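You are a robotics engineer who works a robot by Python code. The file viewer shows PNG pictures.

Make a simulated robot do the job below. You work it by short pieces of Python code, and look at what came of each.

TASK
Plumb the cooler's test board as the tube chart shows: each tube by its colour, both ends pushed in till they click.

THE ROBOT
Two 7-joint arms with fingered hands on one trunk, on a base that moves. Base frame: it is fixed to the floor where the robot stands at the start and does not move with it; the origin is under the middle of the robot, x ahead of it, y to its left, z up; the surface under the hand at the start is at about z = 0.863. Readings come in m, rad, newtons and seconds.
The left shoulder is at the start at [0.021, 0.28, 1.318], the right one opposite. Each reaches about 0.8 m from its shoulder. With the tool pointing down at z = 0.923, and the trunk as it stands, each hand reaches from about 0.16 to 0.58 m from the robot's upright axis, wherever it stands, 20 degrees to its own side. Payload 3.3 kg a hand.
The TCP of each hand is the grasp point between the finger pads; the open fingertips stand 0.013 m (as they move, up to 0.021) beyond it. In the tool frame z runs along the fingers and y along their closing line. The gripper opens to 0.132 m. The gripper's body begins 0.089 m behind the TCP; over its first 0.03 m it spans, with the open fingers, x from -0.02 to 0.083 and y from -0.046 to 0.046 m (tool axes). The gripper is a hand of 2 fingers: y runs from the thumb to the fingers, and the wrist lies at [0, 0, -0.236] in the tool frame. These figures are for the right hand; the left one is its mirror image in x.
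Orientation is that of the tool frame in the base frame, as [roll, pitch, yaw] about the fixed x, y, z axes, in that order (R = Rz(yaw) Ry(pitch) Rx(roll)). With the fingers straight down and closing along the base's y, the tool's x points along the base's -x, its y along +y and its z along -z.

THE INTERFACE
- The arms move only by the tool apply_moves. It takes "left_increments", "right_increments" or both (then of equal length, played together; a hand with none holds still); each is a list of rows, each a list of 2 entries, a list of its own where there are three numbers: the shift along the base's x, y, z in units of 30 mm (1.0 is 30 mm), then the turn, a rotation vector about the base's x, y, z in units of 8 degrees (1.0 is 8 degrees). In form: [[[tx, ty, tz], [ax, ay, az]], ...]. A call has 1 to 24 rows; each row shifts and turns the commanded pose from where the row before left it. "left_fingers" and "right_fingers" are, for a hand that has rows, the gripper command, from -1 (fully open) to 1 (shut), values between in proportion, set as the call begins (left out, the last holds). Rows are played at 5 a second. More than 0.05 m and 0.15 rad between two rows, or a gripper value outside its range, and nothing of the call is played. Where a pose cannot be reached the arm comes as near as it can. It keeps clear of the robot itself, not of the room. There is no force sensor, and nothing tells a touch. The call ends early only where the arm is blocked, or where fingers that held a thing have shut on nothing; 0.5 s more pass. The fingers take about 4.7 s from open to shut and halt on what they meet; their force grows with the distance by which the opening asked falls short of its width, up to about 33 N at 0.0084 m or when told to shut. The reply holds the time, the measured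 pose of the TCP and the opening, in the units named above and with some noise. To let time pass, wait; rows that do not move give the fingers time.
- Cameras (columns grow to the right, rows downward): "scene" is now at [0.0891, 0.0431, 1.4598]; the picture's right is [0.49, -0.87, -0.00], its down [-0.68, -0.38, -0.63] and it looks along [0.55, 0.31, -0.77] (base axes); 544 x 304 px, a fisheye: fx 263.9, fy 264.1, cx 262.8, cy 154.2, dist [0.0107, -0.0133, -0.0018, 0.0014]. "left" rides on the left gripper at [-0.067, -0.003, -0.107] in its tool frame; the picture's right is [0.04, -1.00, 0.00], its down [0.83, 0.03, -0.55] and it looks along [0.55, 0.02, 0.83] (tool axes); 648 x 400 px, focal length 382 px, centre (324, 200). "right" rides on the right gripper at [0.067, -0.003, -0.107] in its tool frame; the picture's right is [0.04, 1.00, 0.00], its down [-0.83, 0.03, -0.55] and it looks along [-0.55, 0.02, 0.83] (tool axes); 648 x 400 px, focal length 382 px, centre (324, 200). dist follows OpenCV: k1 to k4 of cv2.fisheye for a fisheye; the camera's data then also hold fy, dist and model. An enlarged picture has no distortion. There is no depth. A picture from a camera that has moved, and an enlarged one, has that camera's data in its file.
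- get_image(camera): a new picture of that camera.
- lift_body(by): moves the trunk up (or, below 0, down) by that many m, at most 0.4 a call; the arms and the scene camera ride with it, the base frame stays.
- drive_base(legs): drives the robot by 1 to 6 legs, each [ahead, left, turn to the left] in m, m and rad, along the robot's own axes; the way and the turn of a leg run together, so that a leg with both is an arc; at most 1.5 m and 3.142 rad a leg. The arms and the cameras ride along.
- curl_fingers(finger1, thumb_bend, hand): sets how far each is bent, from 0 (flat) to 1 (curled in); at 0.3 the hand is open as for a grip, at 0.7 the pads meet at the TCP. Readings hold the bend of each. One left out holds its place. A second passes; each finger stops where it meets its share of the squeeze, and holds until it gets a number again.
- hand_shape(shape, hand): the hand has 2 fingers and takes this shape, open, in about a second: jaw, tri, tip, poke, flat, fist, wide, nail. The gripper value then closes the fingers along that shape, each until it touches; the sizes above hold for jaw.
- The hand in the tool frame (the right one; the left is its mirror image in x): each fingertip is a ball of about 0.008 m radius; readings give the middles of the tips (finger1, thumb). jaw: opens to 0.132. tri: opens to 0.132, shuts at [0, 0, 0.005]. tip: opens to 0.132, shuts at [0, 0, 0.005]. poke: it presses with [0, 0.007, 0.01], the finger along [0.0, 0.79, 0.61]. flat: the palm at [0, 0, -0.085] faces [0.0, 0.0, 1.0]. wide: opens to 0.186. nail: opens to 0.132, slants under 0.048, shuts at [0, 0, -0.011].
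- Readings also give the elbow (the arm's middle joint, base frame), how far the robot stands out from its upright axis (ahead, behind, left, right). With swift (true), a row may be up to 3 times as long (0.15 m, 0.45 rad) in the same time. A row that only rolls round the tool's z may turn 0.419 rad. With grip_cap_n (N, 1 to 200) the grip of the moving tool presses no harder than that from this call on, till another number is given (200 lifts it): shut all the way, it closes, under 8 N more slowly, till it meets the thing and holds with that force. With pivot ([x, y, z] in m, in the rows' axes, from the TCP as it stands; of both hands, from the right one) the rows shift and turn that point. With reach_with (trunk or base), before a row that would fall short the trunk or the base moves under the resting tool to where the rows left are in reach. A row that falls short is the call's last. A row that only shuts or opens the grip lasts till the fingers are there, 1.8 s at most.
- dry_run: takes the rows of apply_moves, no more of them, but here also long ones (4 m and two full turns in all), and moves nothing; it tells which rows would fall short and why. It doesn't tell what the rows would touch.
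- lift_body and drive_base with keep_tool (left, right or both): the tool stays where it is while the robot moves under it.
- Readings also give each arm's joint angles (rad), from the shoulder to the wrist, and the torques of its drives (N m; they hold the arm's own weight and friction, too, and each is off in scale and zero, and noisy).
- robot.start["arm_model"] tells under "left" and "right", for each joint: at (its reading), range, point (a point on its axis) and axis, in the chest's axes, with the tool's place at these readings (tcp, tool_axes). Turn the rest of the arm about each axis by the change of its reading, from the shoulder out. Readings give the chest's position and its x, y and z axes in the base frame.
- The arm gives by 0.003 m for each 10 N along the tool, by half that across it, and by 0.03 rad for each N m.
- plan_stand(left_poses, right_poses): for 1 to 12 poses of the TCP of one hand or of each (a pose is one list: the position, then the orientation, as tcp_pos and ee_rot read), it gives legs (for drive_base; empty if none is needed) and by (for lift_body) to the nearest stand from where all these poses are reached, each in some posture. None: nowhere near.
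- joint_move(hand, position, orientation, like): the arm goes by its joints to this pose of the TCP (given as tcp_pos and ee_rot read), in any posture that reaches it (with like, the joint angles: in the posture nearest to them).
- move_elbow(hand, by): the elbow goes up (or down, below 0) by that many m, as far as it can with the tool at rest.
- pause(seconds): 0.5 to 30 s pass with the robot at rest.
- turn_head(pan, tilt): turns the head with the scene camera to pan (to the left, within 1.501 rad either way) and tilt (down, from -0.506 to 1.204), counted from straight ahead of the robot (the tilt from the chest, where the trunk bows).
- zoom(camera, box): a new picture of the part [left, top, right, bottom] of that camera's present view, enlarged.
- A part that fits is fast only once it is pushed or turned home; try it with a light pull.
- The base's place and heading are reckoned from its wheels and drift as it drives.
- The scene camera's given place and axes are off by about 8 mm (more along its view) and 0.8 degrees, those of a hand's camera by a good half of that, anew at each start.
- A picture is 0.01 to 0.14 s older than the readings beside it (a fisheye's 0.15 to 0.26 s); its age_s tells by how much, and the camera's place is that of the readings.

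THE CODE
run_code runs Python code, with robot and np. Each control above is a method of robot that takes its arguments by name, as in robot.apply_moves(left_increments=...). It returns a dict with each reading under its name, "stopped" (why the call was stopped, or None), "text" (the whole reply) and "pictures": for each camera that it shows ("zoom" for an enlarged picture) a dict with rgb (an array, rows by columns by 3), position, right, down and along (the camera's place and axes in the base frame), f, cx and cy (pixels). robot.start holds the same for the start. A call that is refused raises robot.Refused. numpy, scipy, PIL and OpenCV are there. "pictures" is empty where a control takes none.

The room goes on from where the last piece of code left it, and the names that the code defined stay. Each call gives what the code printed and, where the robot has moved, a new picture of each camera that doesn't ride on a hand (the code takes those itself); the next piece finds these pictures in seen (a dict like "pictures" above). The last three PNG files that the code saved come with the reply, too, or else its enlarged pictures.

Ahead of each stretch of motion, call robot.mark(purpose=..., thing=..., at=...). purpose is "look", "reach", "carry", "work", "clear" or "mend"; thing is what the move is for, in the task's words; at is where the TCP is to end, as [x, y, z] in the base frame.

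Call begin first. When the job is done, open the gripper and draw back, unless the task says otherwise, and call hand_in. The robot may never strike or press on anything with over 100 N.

Request:
begin()

```text
The code runs in /workdir/runs/start0.
t: 0.0
left_tcp_pos: [0.3832, 0.3489, 1.2119]
left_ee_rot: [-3.14, -0.003, -3.141]
left_finger_gap: 0.1319
left_shape: jaw
left_bend: [0.3, 0.3]
left_fingertips: [[0.0003, 0.074, 0.0049], [0.0003, -0.075, 0.0052]]
left_joint angles: [2.498, 0.635, -2.258, 1.669, -1.463, 0.688, -2.325]
left_joint torques: [10.63, -3.71, 4.71, -2.48, 0.02, 0.14, 0.02]
left_elbow: [0.1851, 0.4354, 1.5029]
right_tcp_pos: [0.3485, -0.0164, 1.2686]
right_ee_rot: [-3.141, 0.001, 3.14]
right_finger_gap: 0.1319
right_shape: jaw
right_bend: [0.3, 0.3]
right_fingertips: [[-0.0003, 0.0742, 0.0053], [0.0006, -0.0743, 0.0054]]
right_joint angles: [2.484, -0.246, -1.922, 1.159, -1.464, 1.026, 1.295]
right_joint torques: [10.43, 5.79, 2.64, -3.84, 0.04, -0.02, -0.01]
right_elbow: [0.2004, -0.184, 1.5307]
trunk travel left (down, up): [-0.599, 0.162]
robot x, y, heading: [0.0009, -0.0012, 0.0]
stands out: [0.474, 0.28, 0.514, 0.341]
chest position: [0.0058, 0.0026, 1.3172]
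chest axes: [[1.0, 0.0, -0.0084], [0.0, 1.0, -0.0017], [0.0084, 0.0017, 1.0]]
head pan, tilt: [0.51, 0.881]
at 0 s; pictures: scene
```

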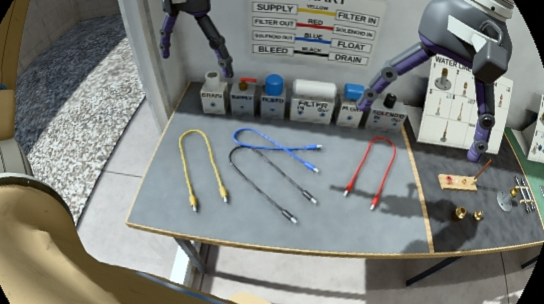

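```python
from PIL import Image
import cv2, json
def save(p,name,s=1):
    im=Image.fromarray(np.asarray(p['rgb']).astype(np.uint8))
    if s!=1: im=im.resize((int(im.width*s),int(im.height*s)),Image.LANCZOS)
    im.save(name)
print(robot.start.keys())
print({k:v for k,v in robot.start['pictures']['scene'].items() if k!='rgb'})
print(robot.start['arm_model'])
z=robot.zoom(camera='scene',box=[230,0,400,80]); p=z['pictures']['zoom']; save(p,'chart.png'); print({k:v for k,v in p.items() if k!='rgb'}, p['rgb'].shape)
z=robot.zoom(camera='scene',box=[190,60,310,135]); p=z['pictures']['zoom']; save(p,'b1.png')
z=robot.zoom(camera='scene',box=[290,65,410,140]); p=z['pictures']['zoom']; save(p,'b2.png')
```

```text
dict_keys(['stopped', 'text', 't', 'left_tcp_pos', 'left_ee_rot', 'left_finger_gap', 'left_shape', 'left_bend', 'left_fingertips', 'left_joint angles', 'left_joint torques', 'left_elbow', 'right_tcp_pos', 'right_ee_rot', 'right_finger_gap', 'right_shape', 'right_bend', 'right_fingertips', 'right_joint angles', 'right_joint torques', 'right_elbow', 'trunk travel left (down, up)', 'robot x, y, heading', 'stands out', 'chest position', 'chest axes', 'head pan, tilt', 'pictures', 'arm_model'])
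{'position': array([0.0891, 0.0431, 1.4598]), 'right': array([ 4.875e-01, -8.731e-01, -1.000e-04]), 'down': array([-0.6757, -0.3772, -0.6334]), 'along': array([ 0.553 ,  0.3088, -0.7738]), 'f': 263.9, 'cx': 262.8, 'cy': 154.2, 'fy': 264.1, 'dist': array([ 0.0107, -0.0133, -0.0018,  0.0014]), 'model': 'fisheye', 'age_s': 0.192}
{'left': {'at': [2.49669, 0.6346, -2.25881, 1.66941, -1.46241, 0.68749, -2.32443], 'range': [[-1.15192, 2.96706], [-0.40143, 2.56563], [-2.56563, 2.56563], [0.03491, 2.51327], [-1.46608, 1.46608], [-2.00713, 2.00713], [-3.00197, 3.00197]], 'point': [[0.0156, 0.2119, 0.0013], [0.0156, 0.2779, 0.0014], [0.0577, 0.3296, 0.0579], [0.1781, 0.4326, 0.1892], [0.3387, 0.3135, 0.192], [0.372, 0.3444, 0.1377], [0.3726, 0.3445, 0.0827]], 'axis': [[0.0, -1.0, -0.0017], [-0.8012, -0.001, 0.5984], [-0.4819, -0.5917, -0.6462], [0.3937, 0.5127, -0.763], [-0.5566, -0.5277, -0.6417], [-0.6847, 0.7288, -0.0054], [-0.0104, -0.0025, 0.9999]], 'slides': [False, False, False, False, False, False, False], 'tcp': [0.3745, 0.3449, -0.0986], 'tool_axes': [[-0.9999, -0.0006, -0.0104], [-0.0007, 1.0, 0.0024], [0.0104, 0.0025, -0.9999]]}, 'right': {'at': [2.48308, -0.24662, -1.92143, 1.15977, -1.46451, 1.02678, 1.29556], 'range': [[-1.15192, 2.96706], [-0.40143, 2.56563], [-2.56563, 2.56563], [0.03491, 2.51327], [-1.46608, 1.46608], [-2.00713, 2.00713], [-3.00197, 3.00197]], 'point': [[0.0156, -0.2164, 0.0006], [0.0156, -0.2825, 0.0005], [0.0672, -0.2613, 0.0677], [0.1914, -0.186, 0.2135], [0.2761, -0.0054, 0.228], [0.3348, -0.0217, 0.192], [0.3354, -0.0217, 0.137]], 'axis': [[0.0, -1.0, -0.0017], [0.793, 0.0011, -0.6093], [0.5908, 0.2427, 0.7694], [-0.7958, 0.3321, 0.5063], [0.4886, -0.1417, 0.8609], [0.2713, 0.9625, 0.0045], [0.0112, 0.0015, -0.9999]], 'slides': [False, False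, False, False, False, False, False], 'tcp': [0.3374, -0.0214, -0.0443], 'tool_axes': [[-0.9999, -0.0005, -0.0112], [-0.0005, 1.0, 0.0015], [0.0112, 0.0015, -0.9999]]}}
{'position': array([0.0891, 0.0431, 1.4598]), 'right': array([ 4.875e-01, -8.731e-01, -1.000e-04]), 'down': array([-0.6757, -0.3772, -0.6334]), 'along': array([ 0.553 ,  0.3088, -0.7738]), 'f': 680.3, 'cx': 95.7, 'cy': 622.0, 'age_s': 0.192} (544, 544, 3)
at 0 s; pictures: chart.png, b1.png, b2.png
```

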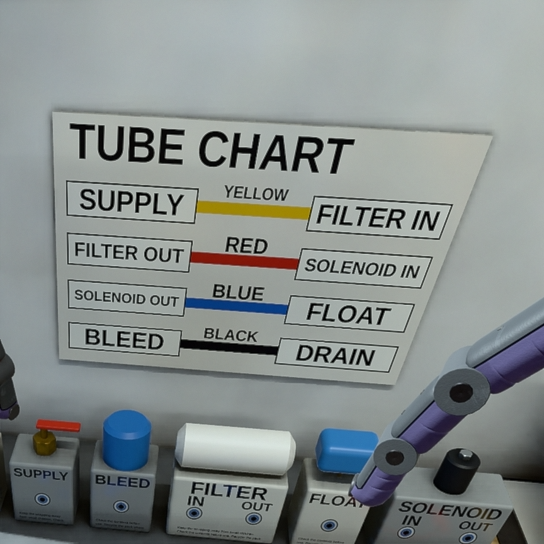

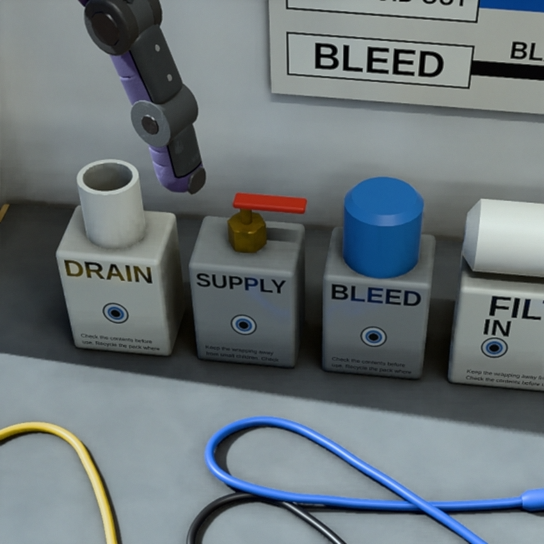

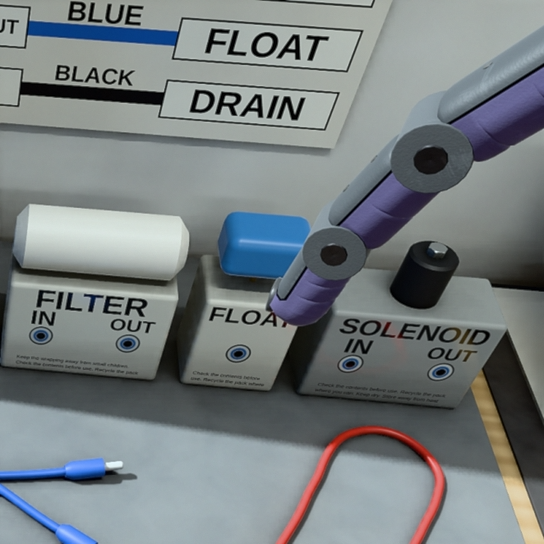

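```python
z=robot.zoom(camera='scene',box=[170,80,410,240]); p=z['pictures']['zoom']; save(p,'tubes.png',2); print({k:v for k,v in p.items() if k!='rgb'}, p['rgb'].shape)
L0=robot.get_image(camera='left')['pictures']['left']; save(L0,'l.png',1.5);print({k:v for k,v in L0.items() if k!='rgb'})
R0=robot.get_image(camera='right')['pictures']['right']; save(R0,'r.png',1.5);print({k:v for k,v in R0.items() if k!='rgb'})
```

```text
{'position': array([0.0891, 0.0431, 1.4598]), 'right': array([ 4.875e-01, -8.731e-01, -1.000e-04]), 'down': array([-0.6757, -0.3772, -0.6334]), 'along': array([ 0.553 ,  0.3088, -0.7738]), 'f': 528.6, 'cx': 200.9, 'cy': 257.4, 'age_s': 0.192} (544, 544, 3)
{'position': array([0.4488, 0.3473, 1.3182]), 'right': array([-4.020e-02, -9.992e-01,  9.000e-04]), 'down': array([-0.8309,  0.0339,  0.5554]), 'along': array([-0.555 ,  0.0216, -0.8316]), 'f': 382.4, 'cx': 324.0, 'cy': 200.0, 'age_s': 0.103}
{'position': array([ 0.2803, -0.0187,  1.3744]), 'right': array([-0.0413,  0.9991, -0.0019]), 'down': array([0.832 , 0.0354, 0.5537]), 'along': array([ 0.5533,  0.0212, -0.8327]), 'f': 382.4, 'cx': 324.0, 'cy': 200.0, 'age_s': 0.082}
at 0 s; pictures: tubes.png, l.png, r.png
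```

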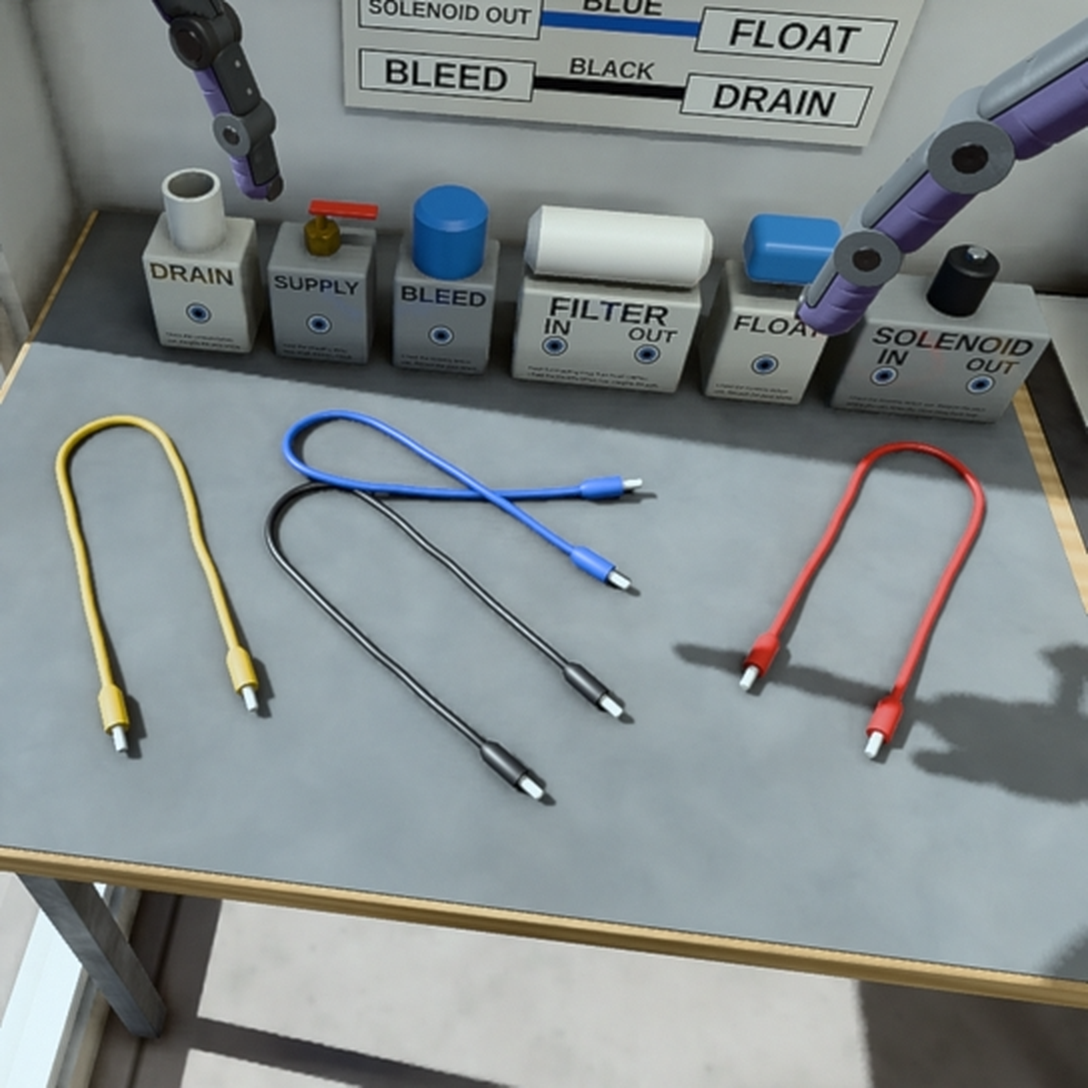

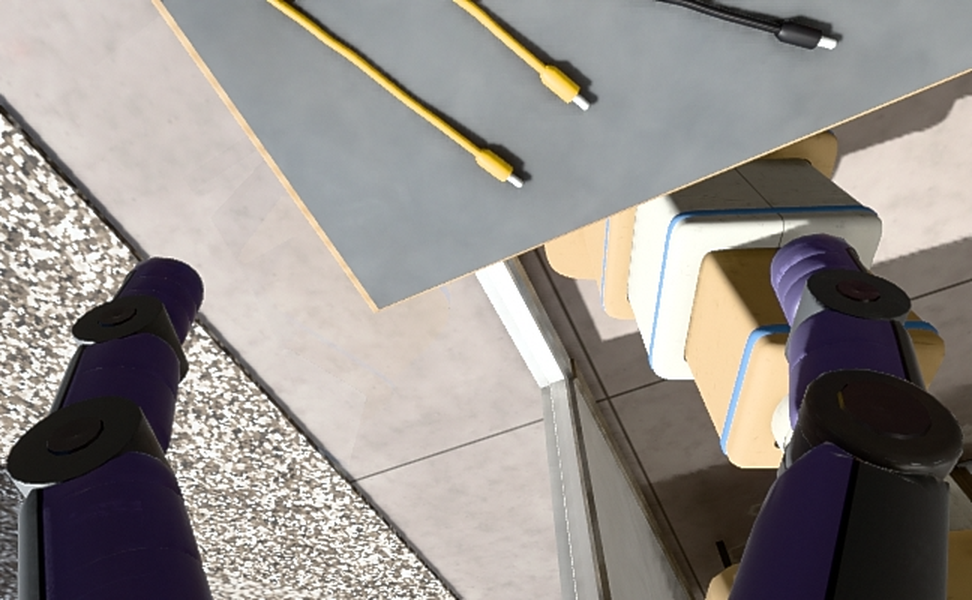

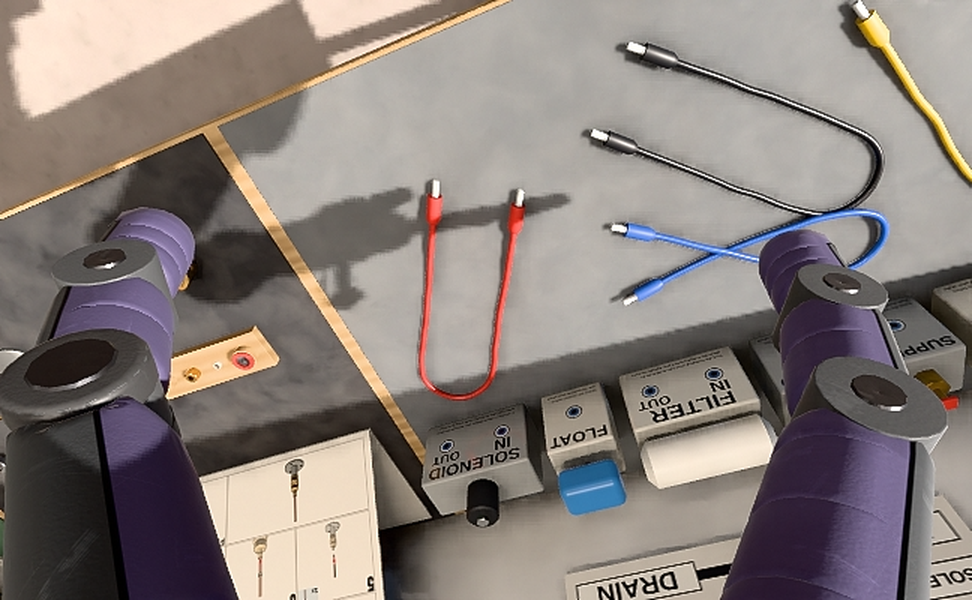

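```python
from scipy.spatial.transform import Rotation as Rot
np.set_printoptions(precision=4,suppress=True,linewidth=160)
def ray(p,u,v):
    if p.get('model')=='fisheye':
        K=np.array([[p['f'],0,p['cx']],[0,p['fy'],p['cy']],[0,0,1]])
        x,y=cv2.fisheye.undistortPoints(np.array([[[u,v]]],float),K,np.array(p['dist']).reshape(4,1))[0,0]
    else:
        x=(u-p['cx'])/p['f']; y=(v-p['cy'])/p['f']
    d=np.array(p['along'])+x*np.array(p['right'])+y*np.array(p['down'])
    return np.array(p['position']),d/np.linalg.norm(d)
def onz(p,u,v,z):
    o,d=ray(p,u,v); return o+d*(z-o[2])/d[2]
def proj(p,X):
    d=np.array(X)-np.array(p['position']); zz=d@p['along']
    return np.array([p['cx']+p['f']*(d@p['right'])/zz,p['cy']+p['f']*(d@p['down'])/zz])
def tri(rays):
    A=np.zeros((3,3));b=np.zeros(3)
    for o,d in rays:
        M=np.eye(3)-np.outer(d,d);A+=M;b+=M@o
    X=np.linalg.solve(A,b)
    return X,[float(np.linalg.norm(np.cross(X-o,d))) for o,d in rays]
def zm(cam,box,name=None,s=1):
    p=robot.zoom(camera=cam,box=[float(b) for b in box])['pictures']['zoom']
    if name: save(p,name,s)
    return p
ZT=p
for n,(u,v) in dict(edgeL=(0,850),edgeR=(1088,985),backL=(97,212),leftedge=(0,395),drainBL=(160,348),drainBR=(250,353),filtBL=(513,381),filtBR=(678,392),solBL=(835,410),solBR=(995,420)).items():
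    print(n,onz(ZT,u/2,v/2,0.863))
ZA=zm('scene',[195,80,290,125],'za.png',2)
ZB=zm('scene',[285,85,405,135],'zb.png',2)
ZR=zm('right',[270,200,520,350],'zr.png',2)
print(ZR['rgb'].shape)
```

```text
edgeL [0.1831 0.3622 0.863 ]
edgeR [ 0.4107 -0.1976  0.863 ]
backL [0.6996 0.7167 0.863 ]
leftedge [0.4668 0.6241 0.863 ]
drainBL [0.5745 0.5462 0.863 ]
drainBR [0.6062 0.4768 0.863 ]
filtBL [0.6826 0.2708 0.863 ]
filtBR [0.7358 0.1492 0.863 ]
solBL [0.7771 0.0334 0.863 ]
solBR [ 0.8274 -0.0795  0.863 ]
(400, 648, 3)
at 0 s; pictures: za.png, zb.png, zr.png
```

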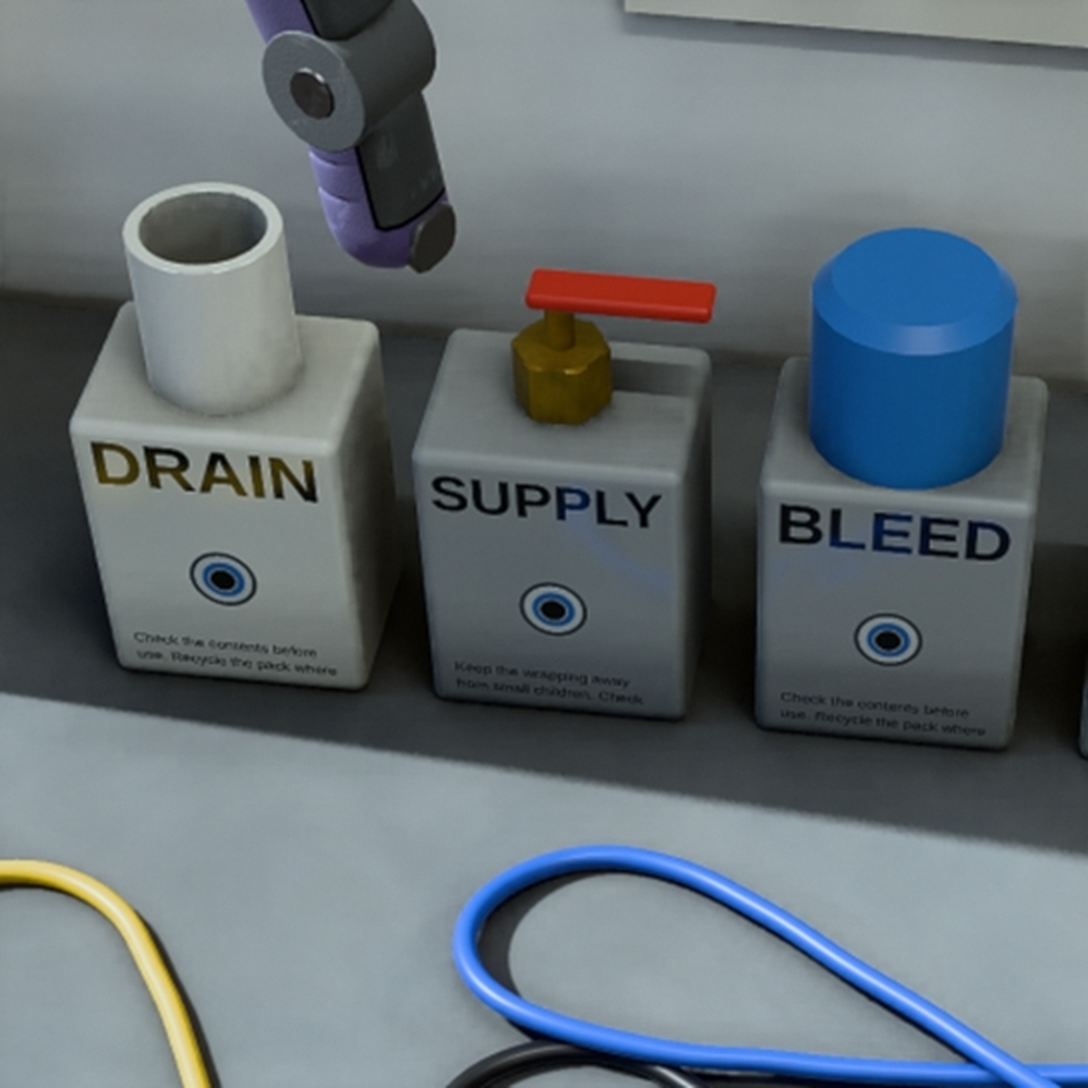

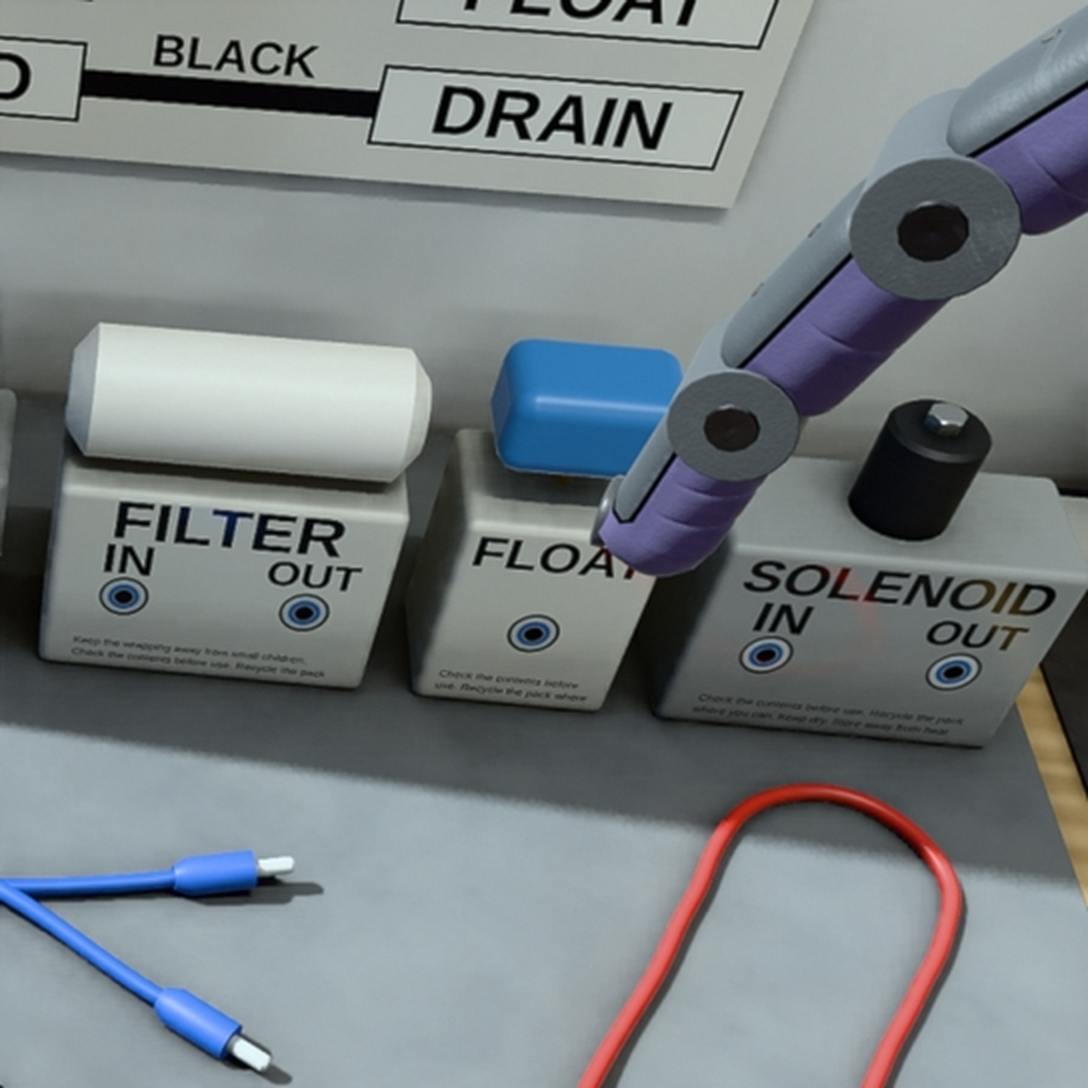

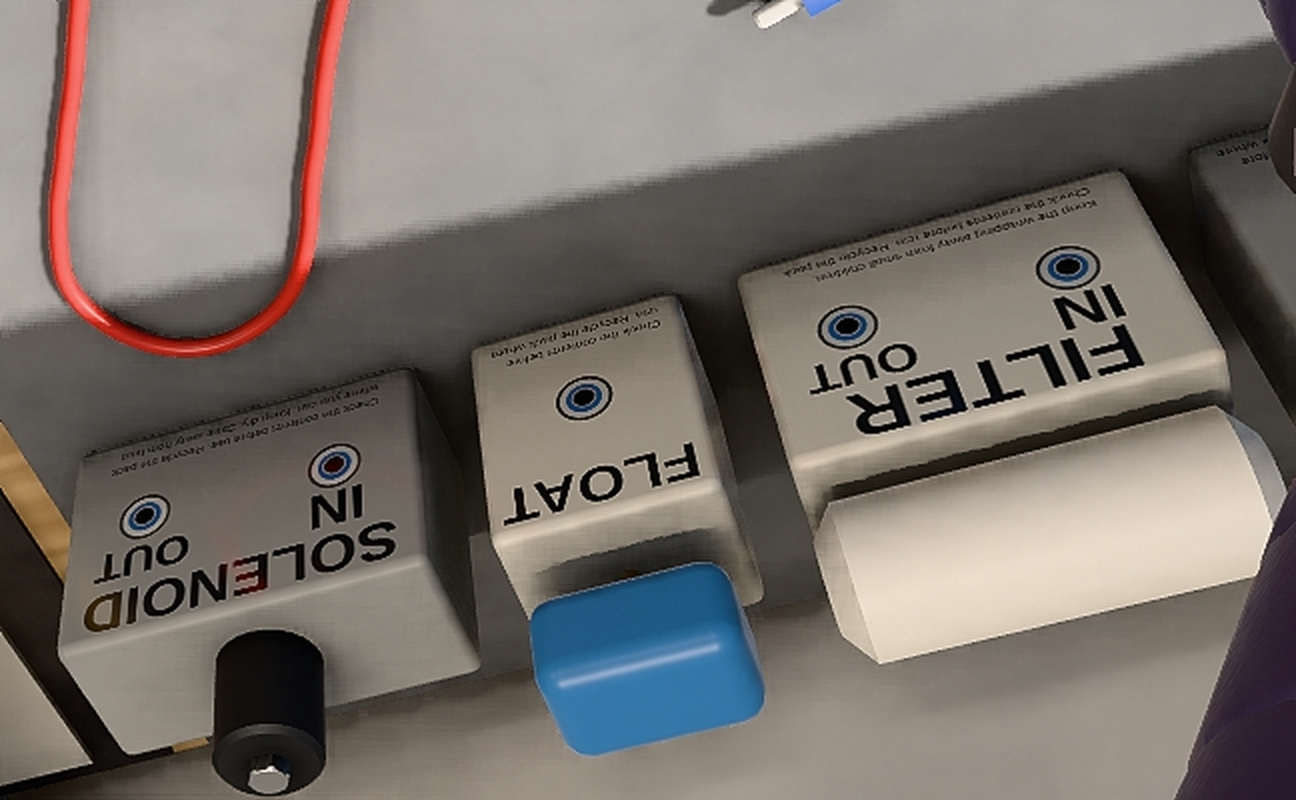

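```python
sp=dict(DRAIN=(ZA,223,579),SUPPLY=(ZA,552,609),BLEED=(ZA,887,639),FIN=(ZB,123,596),FOUT=(ZB,304,612),FLOAT=(ZB,533,633),SIN=(ZB,765,654),SOUT=(ZB,953,672))
rp=dict(FIN=(1067,267),FOUT=(847,326),FLOAT=(584,397),SIN=(334,465),SOUT=(145,516))
for k in rp:
    p,u,v=sp[k]
    print(k,tri([ray(p,u/2,v/2),ray(ZR,rp[k][0]/2,rp[k][1]/2)]))
for n,(u,v) in dict(filtBL=(1118,168),filtBR=(740,275),floatBL=(676,293),floatBR=(472,348),solBL=(412,367),solBR=(85,452)).items():
    print(n,onz(ZR,u/2,v/2,0.863))
P1=zm('right',[260,100,370,168],'p1.png',2)
P2=zm('scene',[335,175,390,220],'p2.png',2)
P3=zm('left',[300,30,410,135],'p3.png',2)
```

```text
FIN (array([0.6596, 0.2311, 0.9308]), [0.004098396720291712, 0.004098396720291839])
FOUT (array([0.6775, 0.1667, 0.9384]), [0.0029705775354894625, 0.0029705775354896386])
FLOAT (array([0.6989, 0.0891, 0.9476]), [0.0013588590052736056, 0.0013588590052736182])
SIN (array([0.719 , 0.0145, 0.9571]), [0.0003054251263341657, 0.0003054251263340597])
SOUT (array([ 0.7303, -0.0423,  0.9674]), [0.001972016557431873, 0.001972016557432021])
filtBL [0.6699 0.2703 0.863 ]
filtBR [0.721  0.1548 0.863 ]
floatBL [0.73   0.1344 0.863 ]
floatBR [0.7583 0.0671 0.863 ]
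solBL [0.7683 0.0469 0.863 ]
solBR [ 0.8154 -0.0686  0.863 ]
at 0 s; pictures: p1.png, p2.png, p3.png
```

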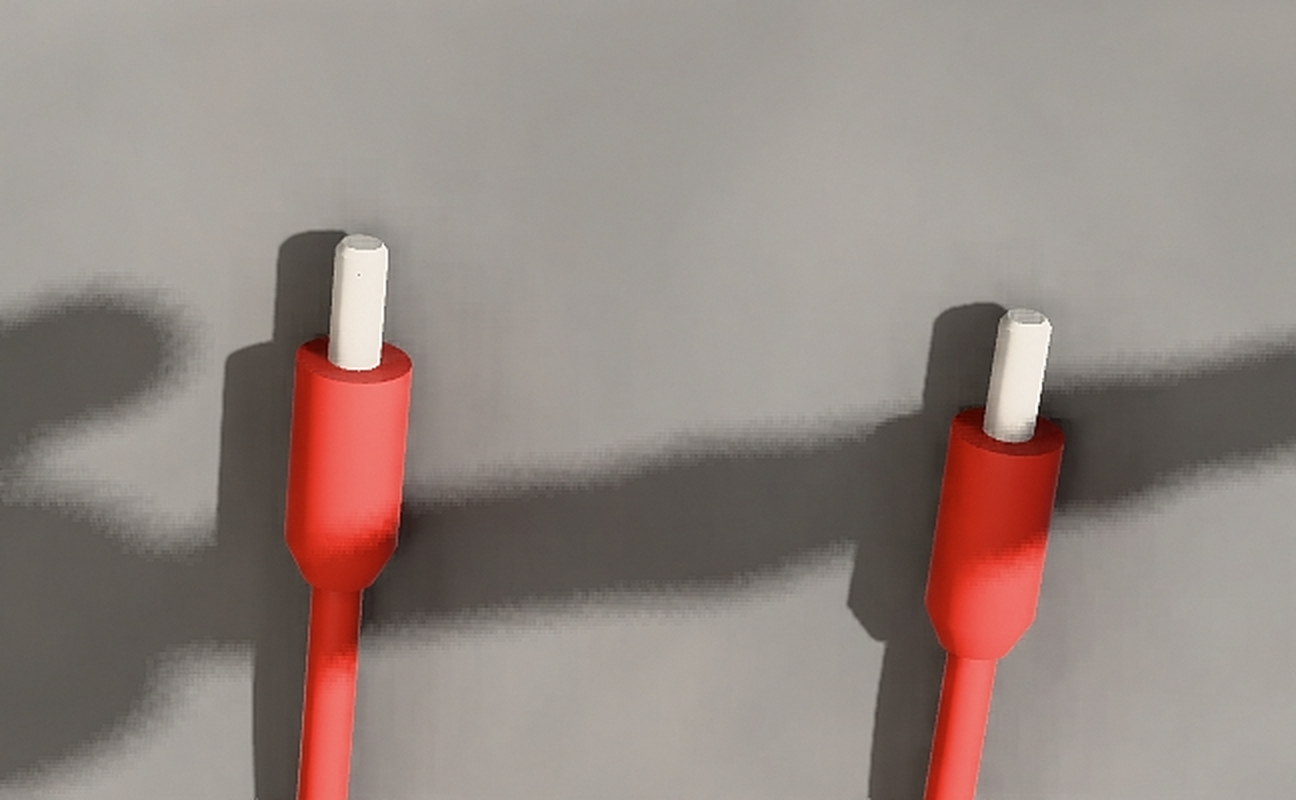

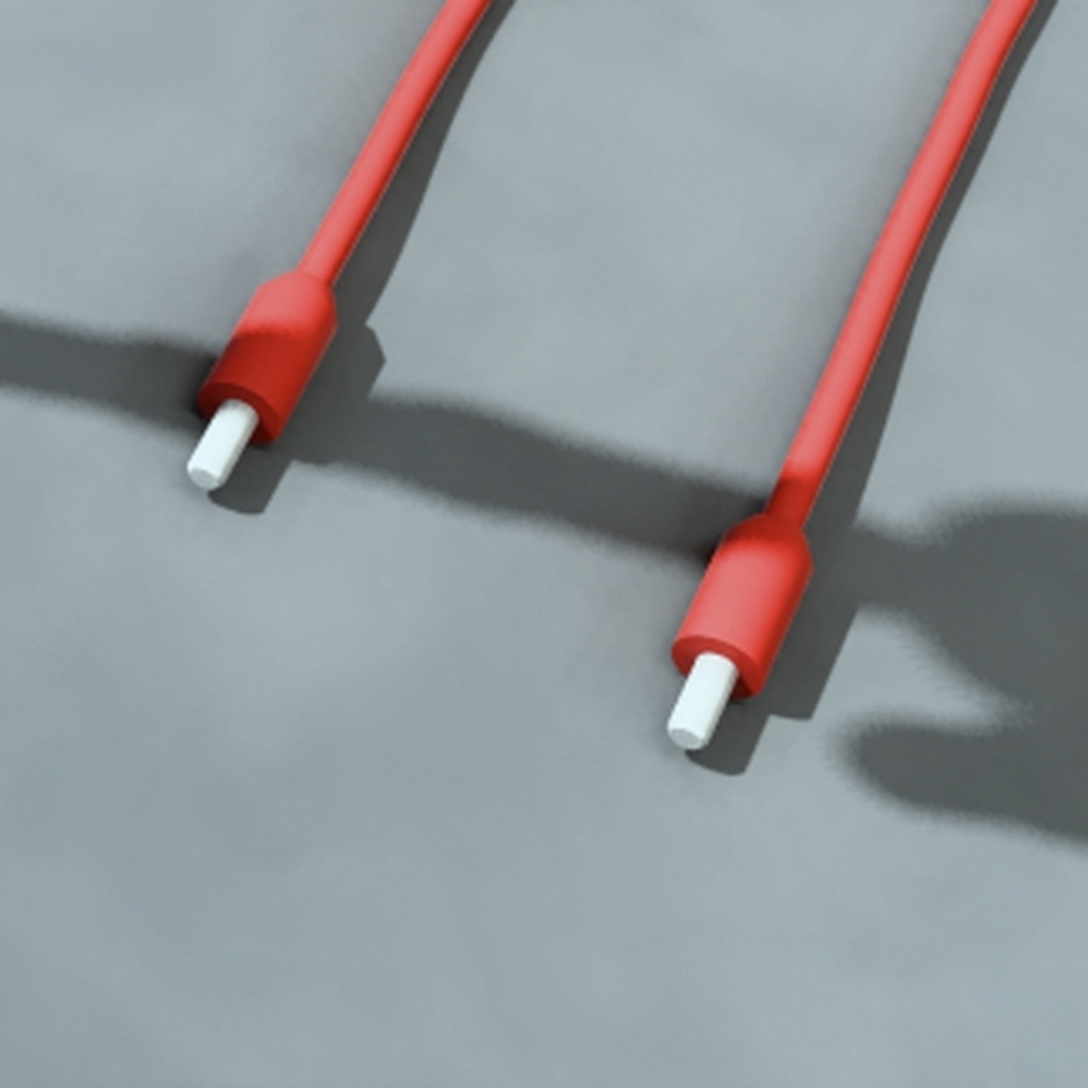

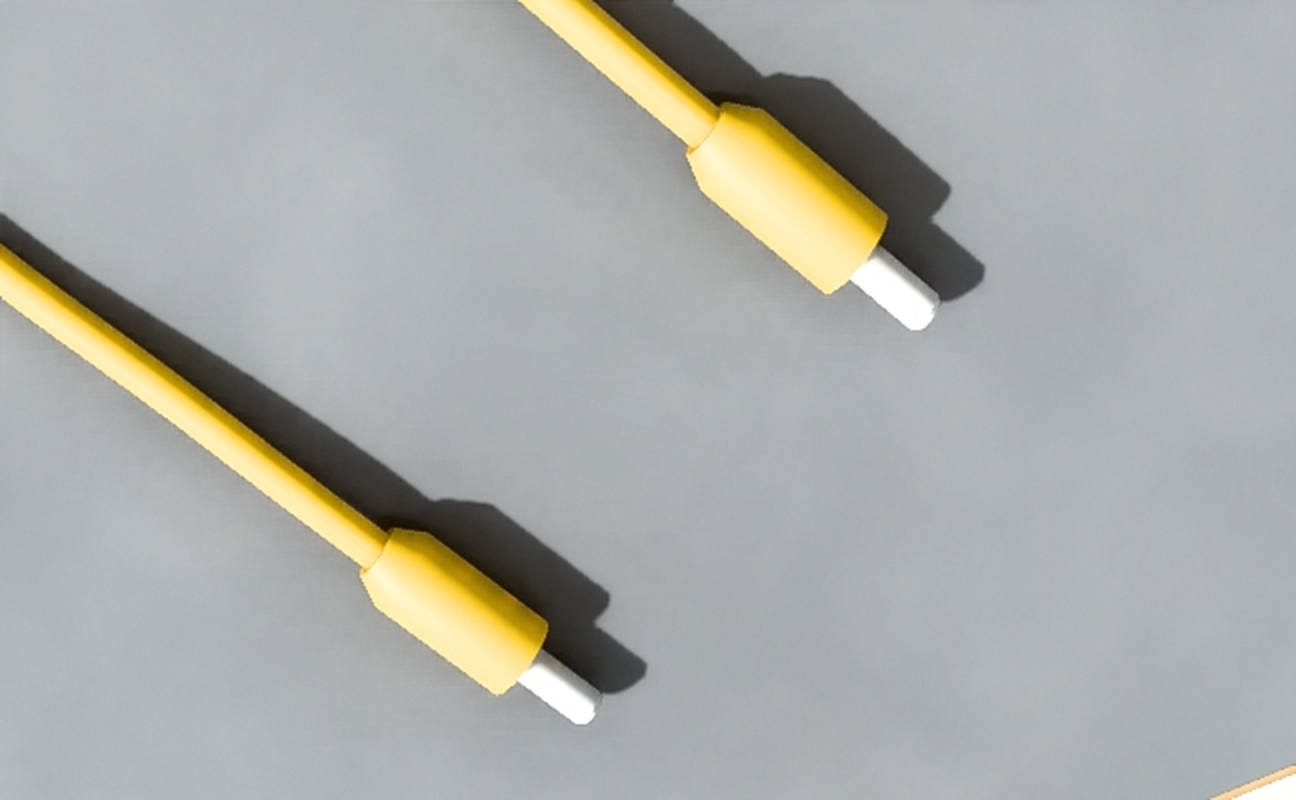

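```python
zc=0.870
def m(p,u,v,z=zc): return onz(p,u/2,v/2,z)
a=m(P1,362,243);b=m(P1,354,361);c=m(P1,342,541);d=m(P1,337,585)
print('red stem',np.linalg.norm(a-b),'cyl',np.linalg.norm(b-c),'cone',np.linalg.norm(c-d),'dia',np.linalg.norm(m(P1,296,355)-m(P1,412,367)),'stemd',np.linalg.norm(m(P1,331,300)-m(P1,385,304)),'tube',np.linalg.norm(m(P1,305,700)-m(P1,355,703)))
a=m(P3,594,712);b=m(P3,524,660);c=m(P3,403,570);d=m(P3,377,550)
print('yel stem',np.linalg.norm(a-b),'cyl',np.linalg.norm(b-c),'cone',np.linalg.norm(c-d),'dia',np.linalg.norm(m(P3,547,625)-m(P3,500,695)))
print(a,b,c)
pl=dict(Y1=((122,750),(109,686)),Y2=((252,709),(235,648)),K1=((541,796),(483,744)),K2=((620,714),(566,664)),B1=((629,586),(573,549)),B2=((641,483),(582,490)),R1=((745,687),(772,634)),R2=((871,755),(895,697)))
for k,(t,r) in pl.items():
    T=m(ZT,*t);Rr=m(ZT,*r);dd=T-Rr
    print(k,T,Rr,np.degrees(np.arctan2(dd[1],dd[0])).round(1),np.linalg.norm(dd).round(4))
def plen(pts):
    P=np.array([m(ZT,*q,z=0.866) for q in pts]);return np.linalg.norm(np.diff(P,axis=0),axis=1).sum()
print('Y',plen([(109,686),(90,600),(72,510),(60,465),(72,437),(100,421),(130,419),(160,432),(185,480),(197,535),(218,590),(235,648)]))
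print('K',plen([(483,744),(380,655),(280,560),(270,525),(285,497),(320,485),(360,492),(430,548),(500,610),(566,664)]))
print('B',plen([(573,549),(480,487),(380,428),(335,413),(300,422),(287,447),(305,472),(360,487),(450,494),(582,490)]))
print('R',plen([(772,634),(830,540),(862,465),(885,449),(920,446),(960,465),(980,495),(970,535),(940,590),(895,697)]))
# face plane
A=np.array([0.5745,0.5462]);B=np.array([0.8274,-0.0795]);t=(A-B)/np.linalg.norm(A-B);n=np.array([t[1],-t[0],0]);print(n,np.degrees(np.arctan2(n[1],n[0])))
for k,(p,u,v) in sp.items():
    o,d=ray(p,u/2,v/2);X=o+d*((np.r_[A,0]-o)@n)/(d@n);print(k,X,X@n,X[:2]@t)
A=np.array([0.6699,0.2703]);B=np.array([0.8154,-0.0686]);t=(A-B)/np.linalg.norm(A-B);n=np.array([t[1],-t[0],0]);print(n,np.degrees(np.arctan2(n[1],n[0])))
for k,(u,v) in rp.items():
    o,d=ray(ZR,u/2,v/2);X=o+d*((np.r_[A,0]-o)@n)/(d@n);print(k,X,X@n,X[:2]@t)
save(robot.get_image(camera='scene')['pictures']['scene'],'s.png',2.5)
```

```text
red stem 0.01506133896931552 cyl 0.02389750309407399 cone 0.006053478062045475 dia 0.013950666773878646 stemd 0.006435058851558325 tube 0.006284161428384876
yel stem 0.014637548715240022 cyl 0.024606276071218527 cone 0.0052393650222106606 dia 0.013948053480783248
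[0.2628 0.3246 0.87  ] [0.2722 0.3359 0.87  ] [0.2879 0.3548 0.87  ]
Y1 [0.2656 0.3371 0.87  ] [0.2968 0.3726 0.87  ] -131.4 0.0472
Y2 [0.3275 0.2838 0.87  ] [0.3592 0.3188 0.87  ] -132.2 0.0473
K1 [0.3629 0.1016 0.87  ] [0.3765 0.1466 0.87  ] -106.8 0.047
K2 [0.4366 0.0811 0.87  ] [0.4535 0.1251 0.87  ] -111.0 0.0471
B1 [0.5314 0.1123 0.87  ] [0.5421 0.1583 0.87  ] -103.1 0.0473
B2 [0.6233 0.1389 0.87  ] [0.5957 0.1743 0.87  ] -52.1 0.0449
R1 [0.4934 0.0188 0.87  ] [0.5409 0.0156 0.87  ] 176.1 0.0476
R2 [ 0.4849 -0.0625  0.87  ] [ 0.5326 -0.0661  0.87  ] 175.7 0.0479
Y 0.5216719292167283
K 0.5169159254262202
B 0.5167870873253873
R 0.5017754112819726
[0.9271 0.3747 0.    ] 22.007933840689784
DRAIN [0.5892 0.5098 0.9046] 0.7373175639078149 0.25184922855947217
SUPPLY [0.6259 0.419  0.9036] 0.7373175639078148 0.15389969174779533
BLEED [0.6627 0.328  0.9028] 0.737317563907815 0.055811051197327634
FIN [0.6963 0.245  0.9016] 0.7373175639078148 -0.03380592562911426
FOUT [0.7233 0.178  0.9012] 0.7373175639078148 -0.10606387496485141
FLOAT [0.7571 0.0943 0.9002] 0.7373175639078149 -0.19625954545827703
SIN [0.7908 0.011  0.8994] 0.7373175639078149 -0.28617397216632845
SOUT [ 0.8178 -0.0558  0.8982] 0.7373175639078149 -0.3582038451605545
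[0.9189 0.3945 0.    ] 23.235308111556694
FIN [0.6812 0.2441 0.9003] 0.7222015980525845 -0.04442463579534937
FOUT [0.7086 0.1801 0.9004] 0.7222015980525845 -0.1141157138982914
FLOAT [0.7432 0.0997 0.9009] 0.7222015980525844 -0.20159541591983524
SIN [0.7777 0.0192 0.9015] 0.7222015980525845 -0.28921660064315197
SOUT [ 0.8051 -0.0445  0.9018] 0.7222015980525845 -0.3585368777406648
at 0 s; pictures: s.png
```

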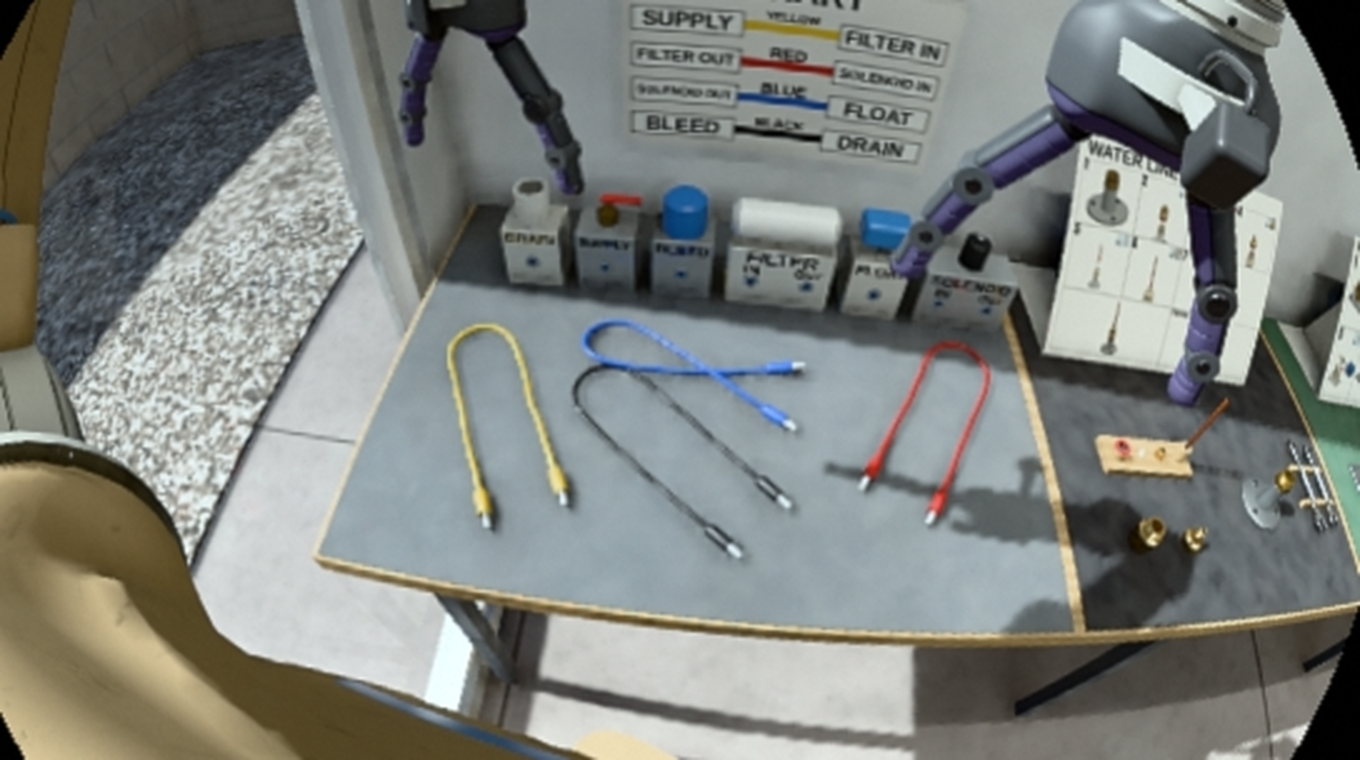

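```python
Q1=zm('left',[300,60,648,330],'q1.png',2)
Q2=zm('scene',[140,190,460,304],'q2.png',2)
Q3=zm('scene',[150,0,250,90],'q3.png',2)
```

```text
at 0 s; pictures: q1.png, q2.png, q3.png
```

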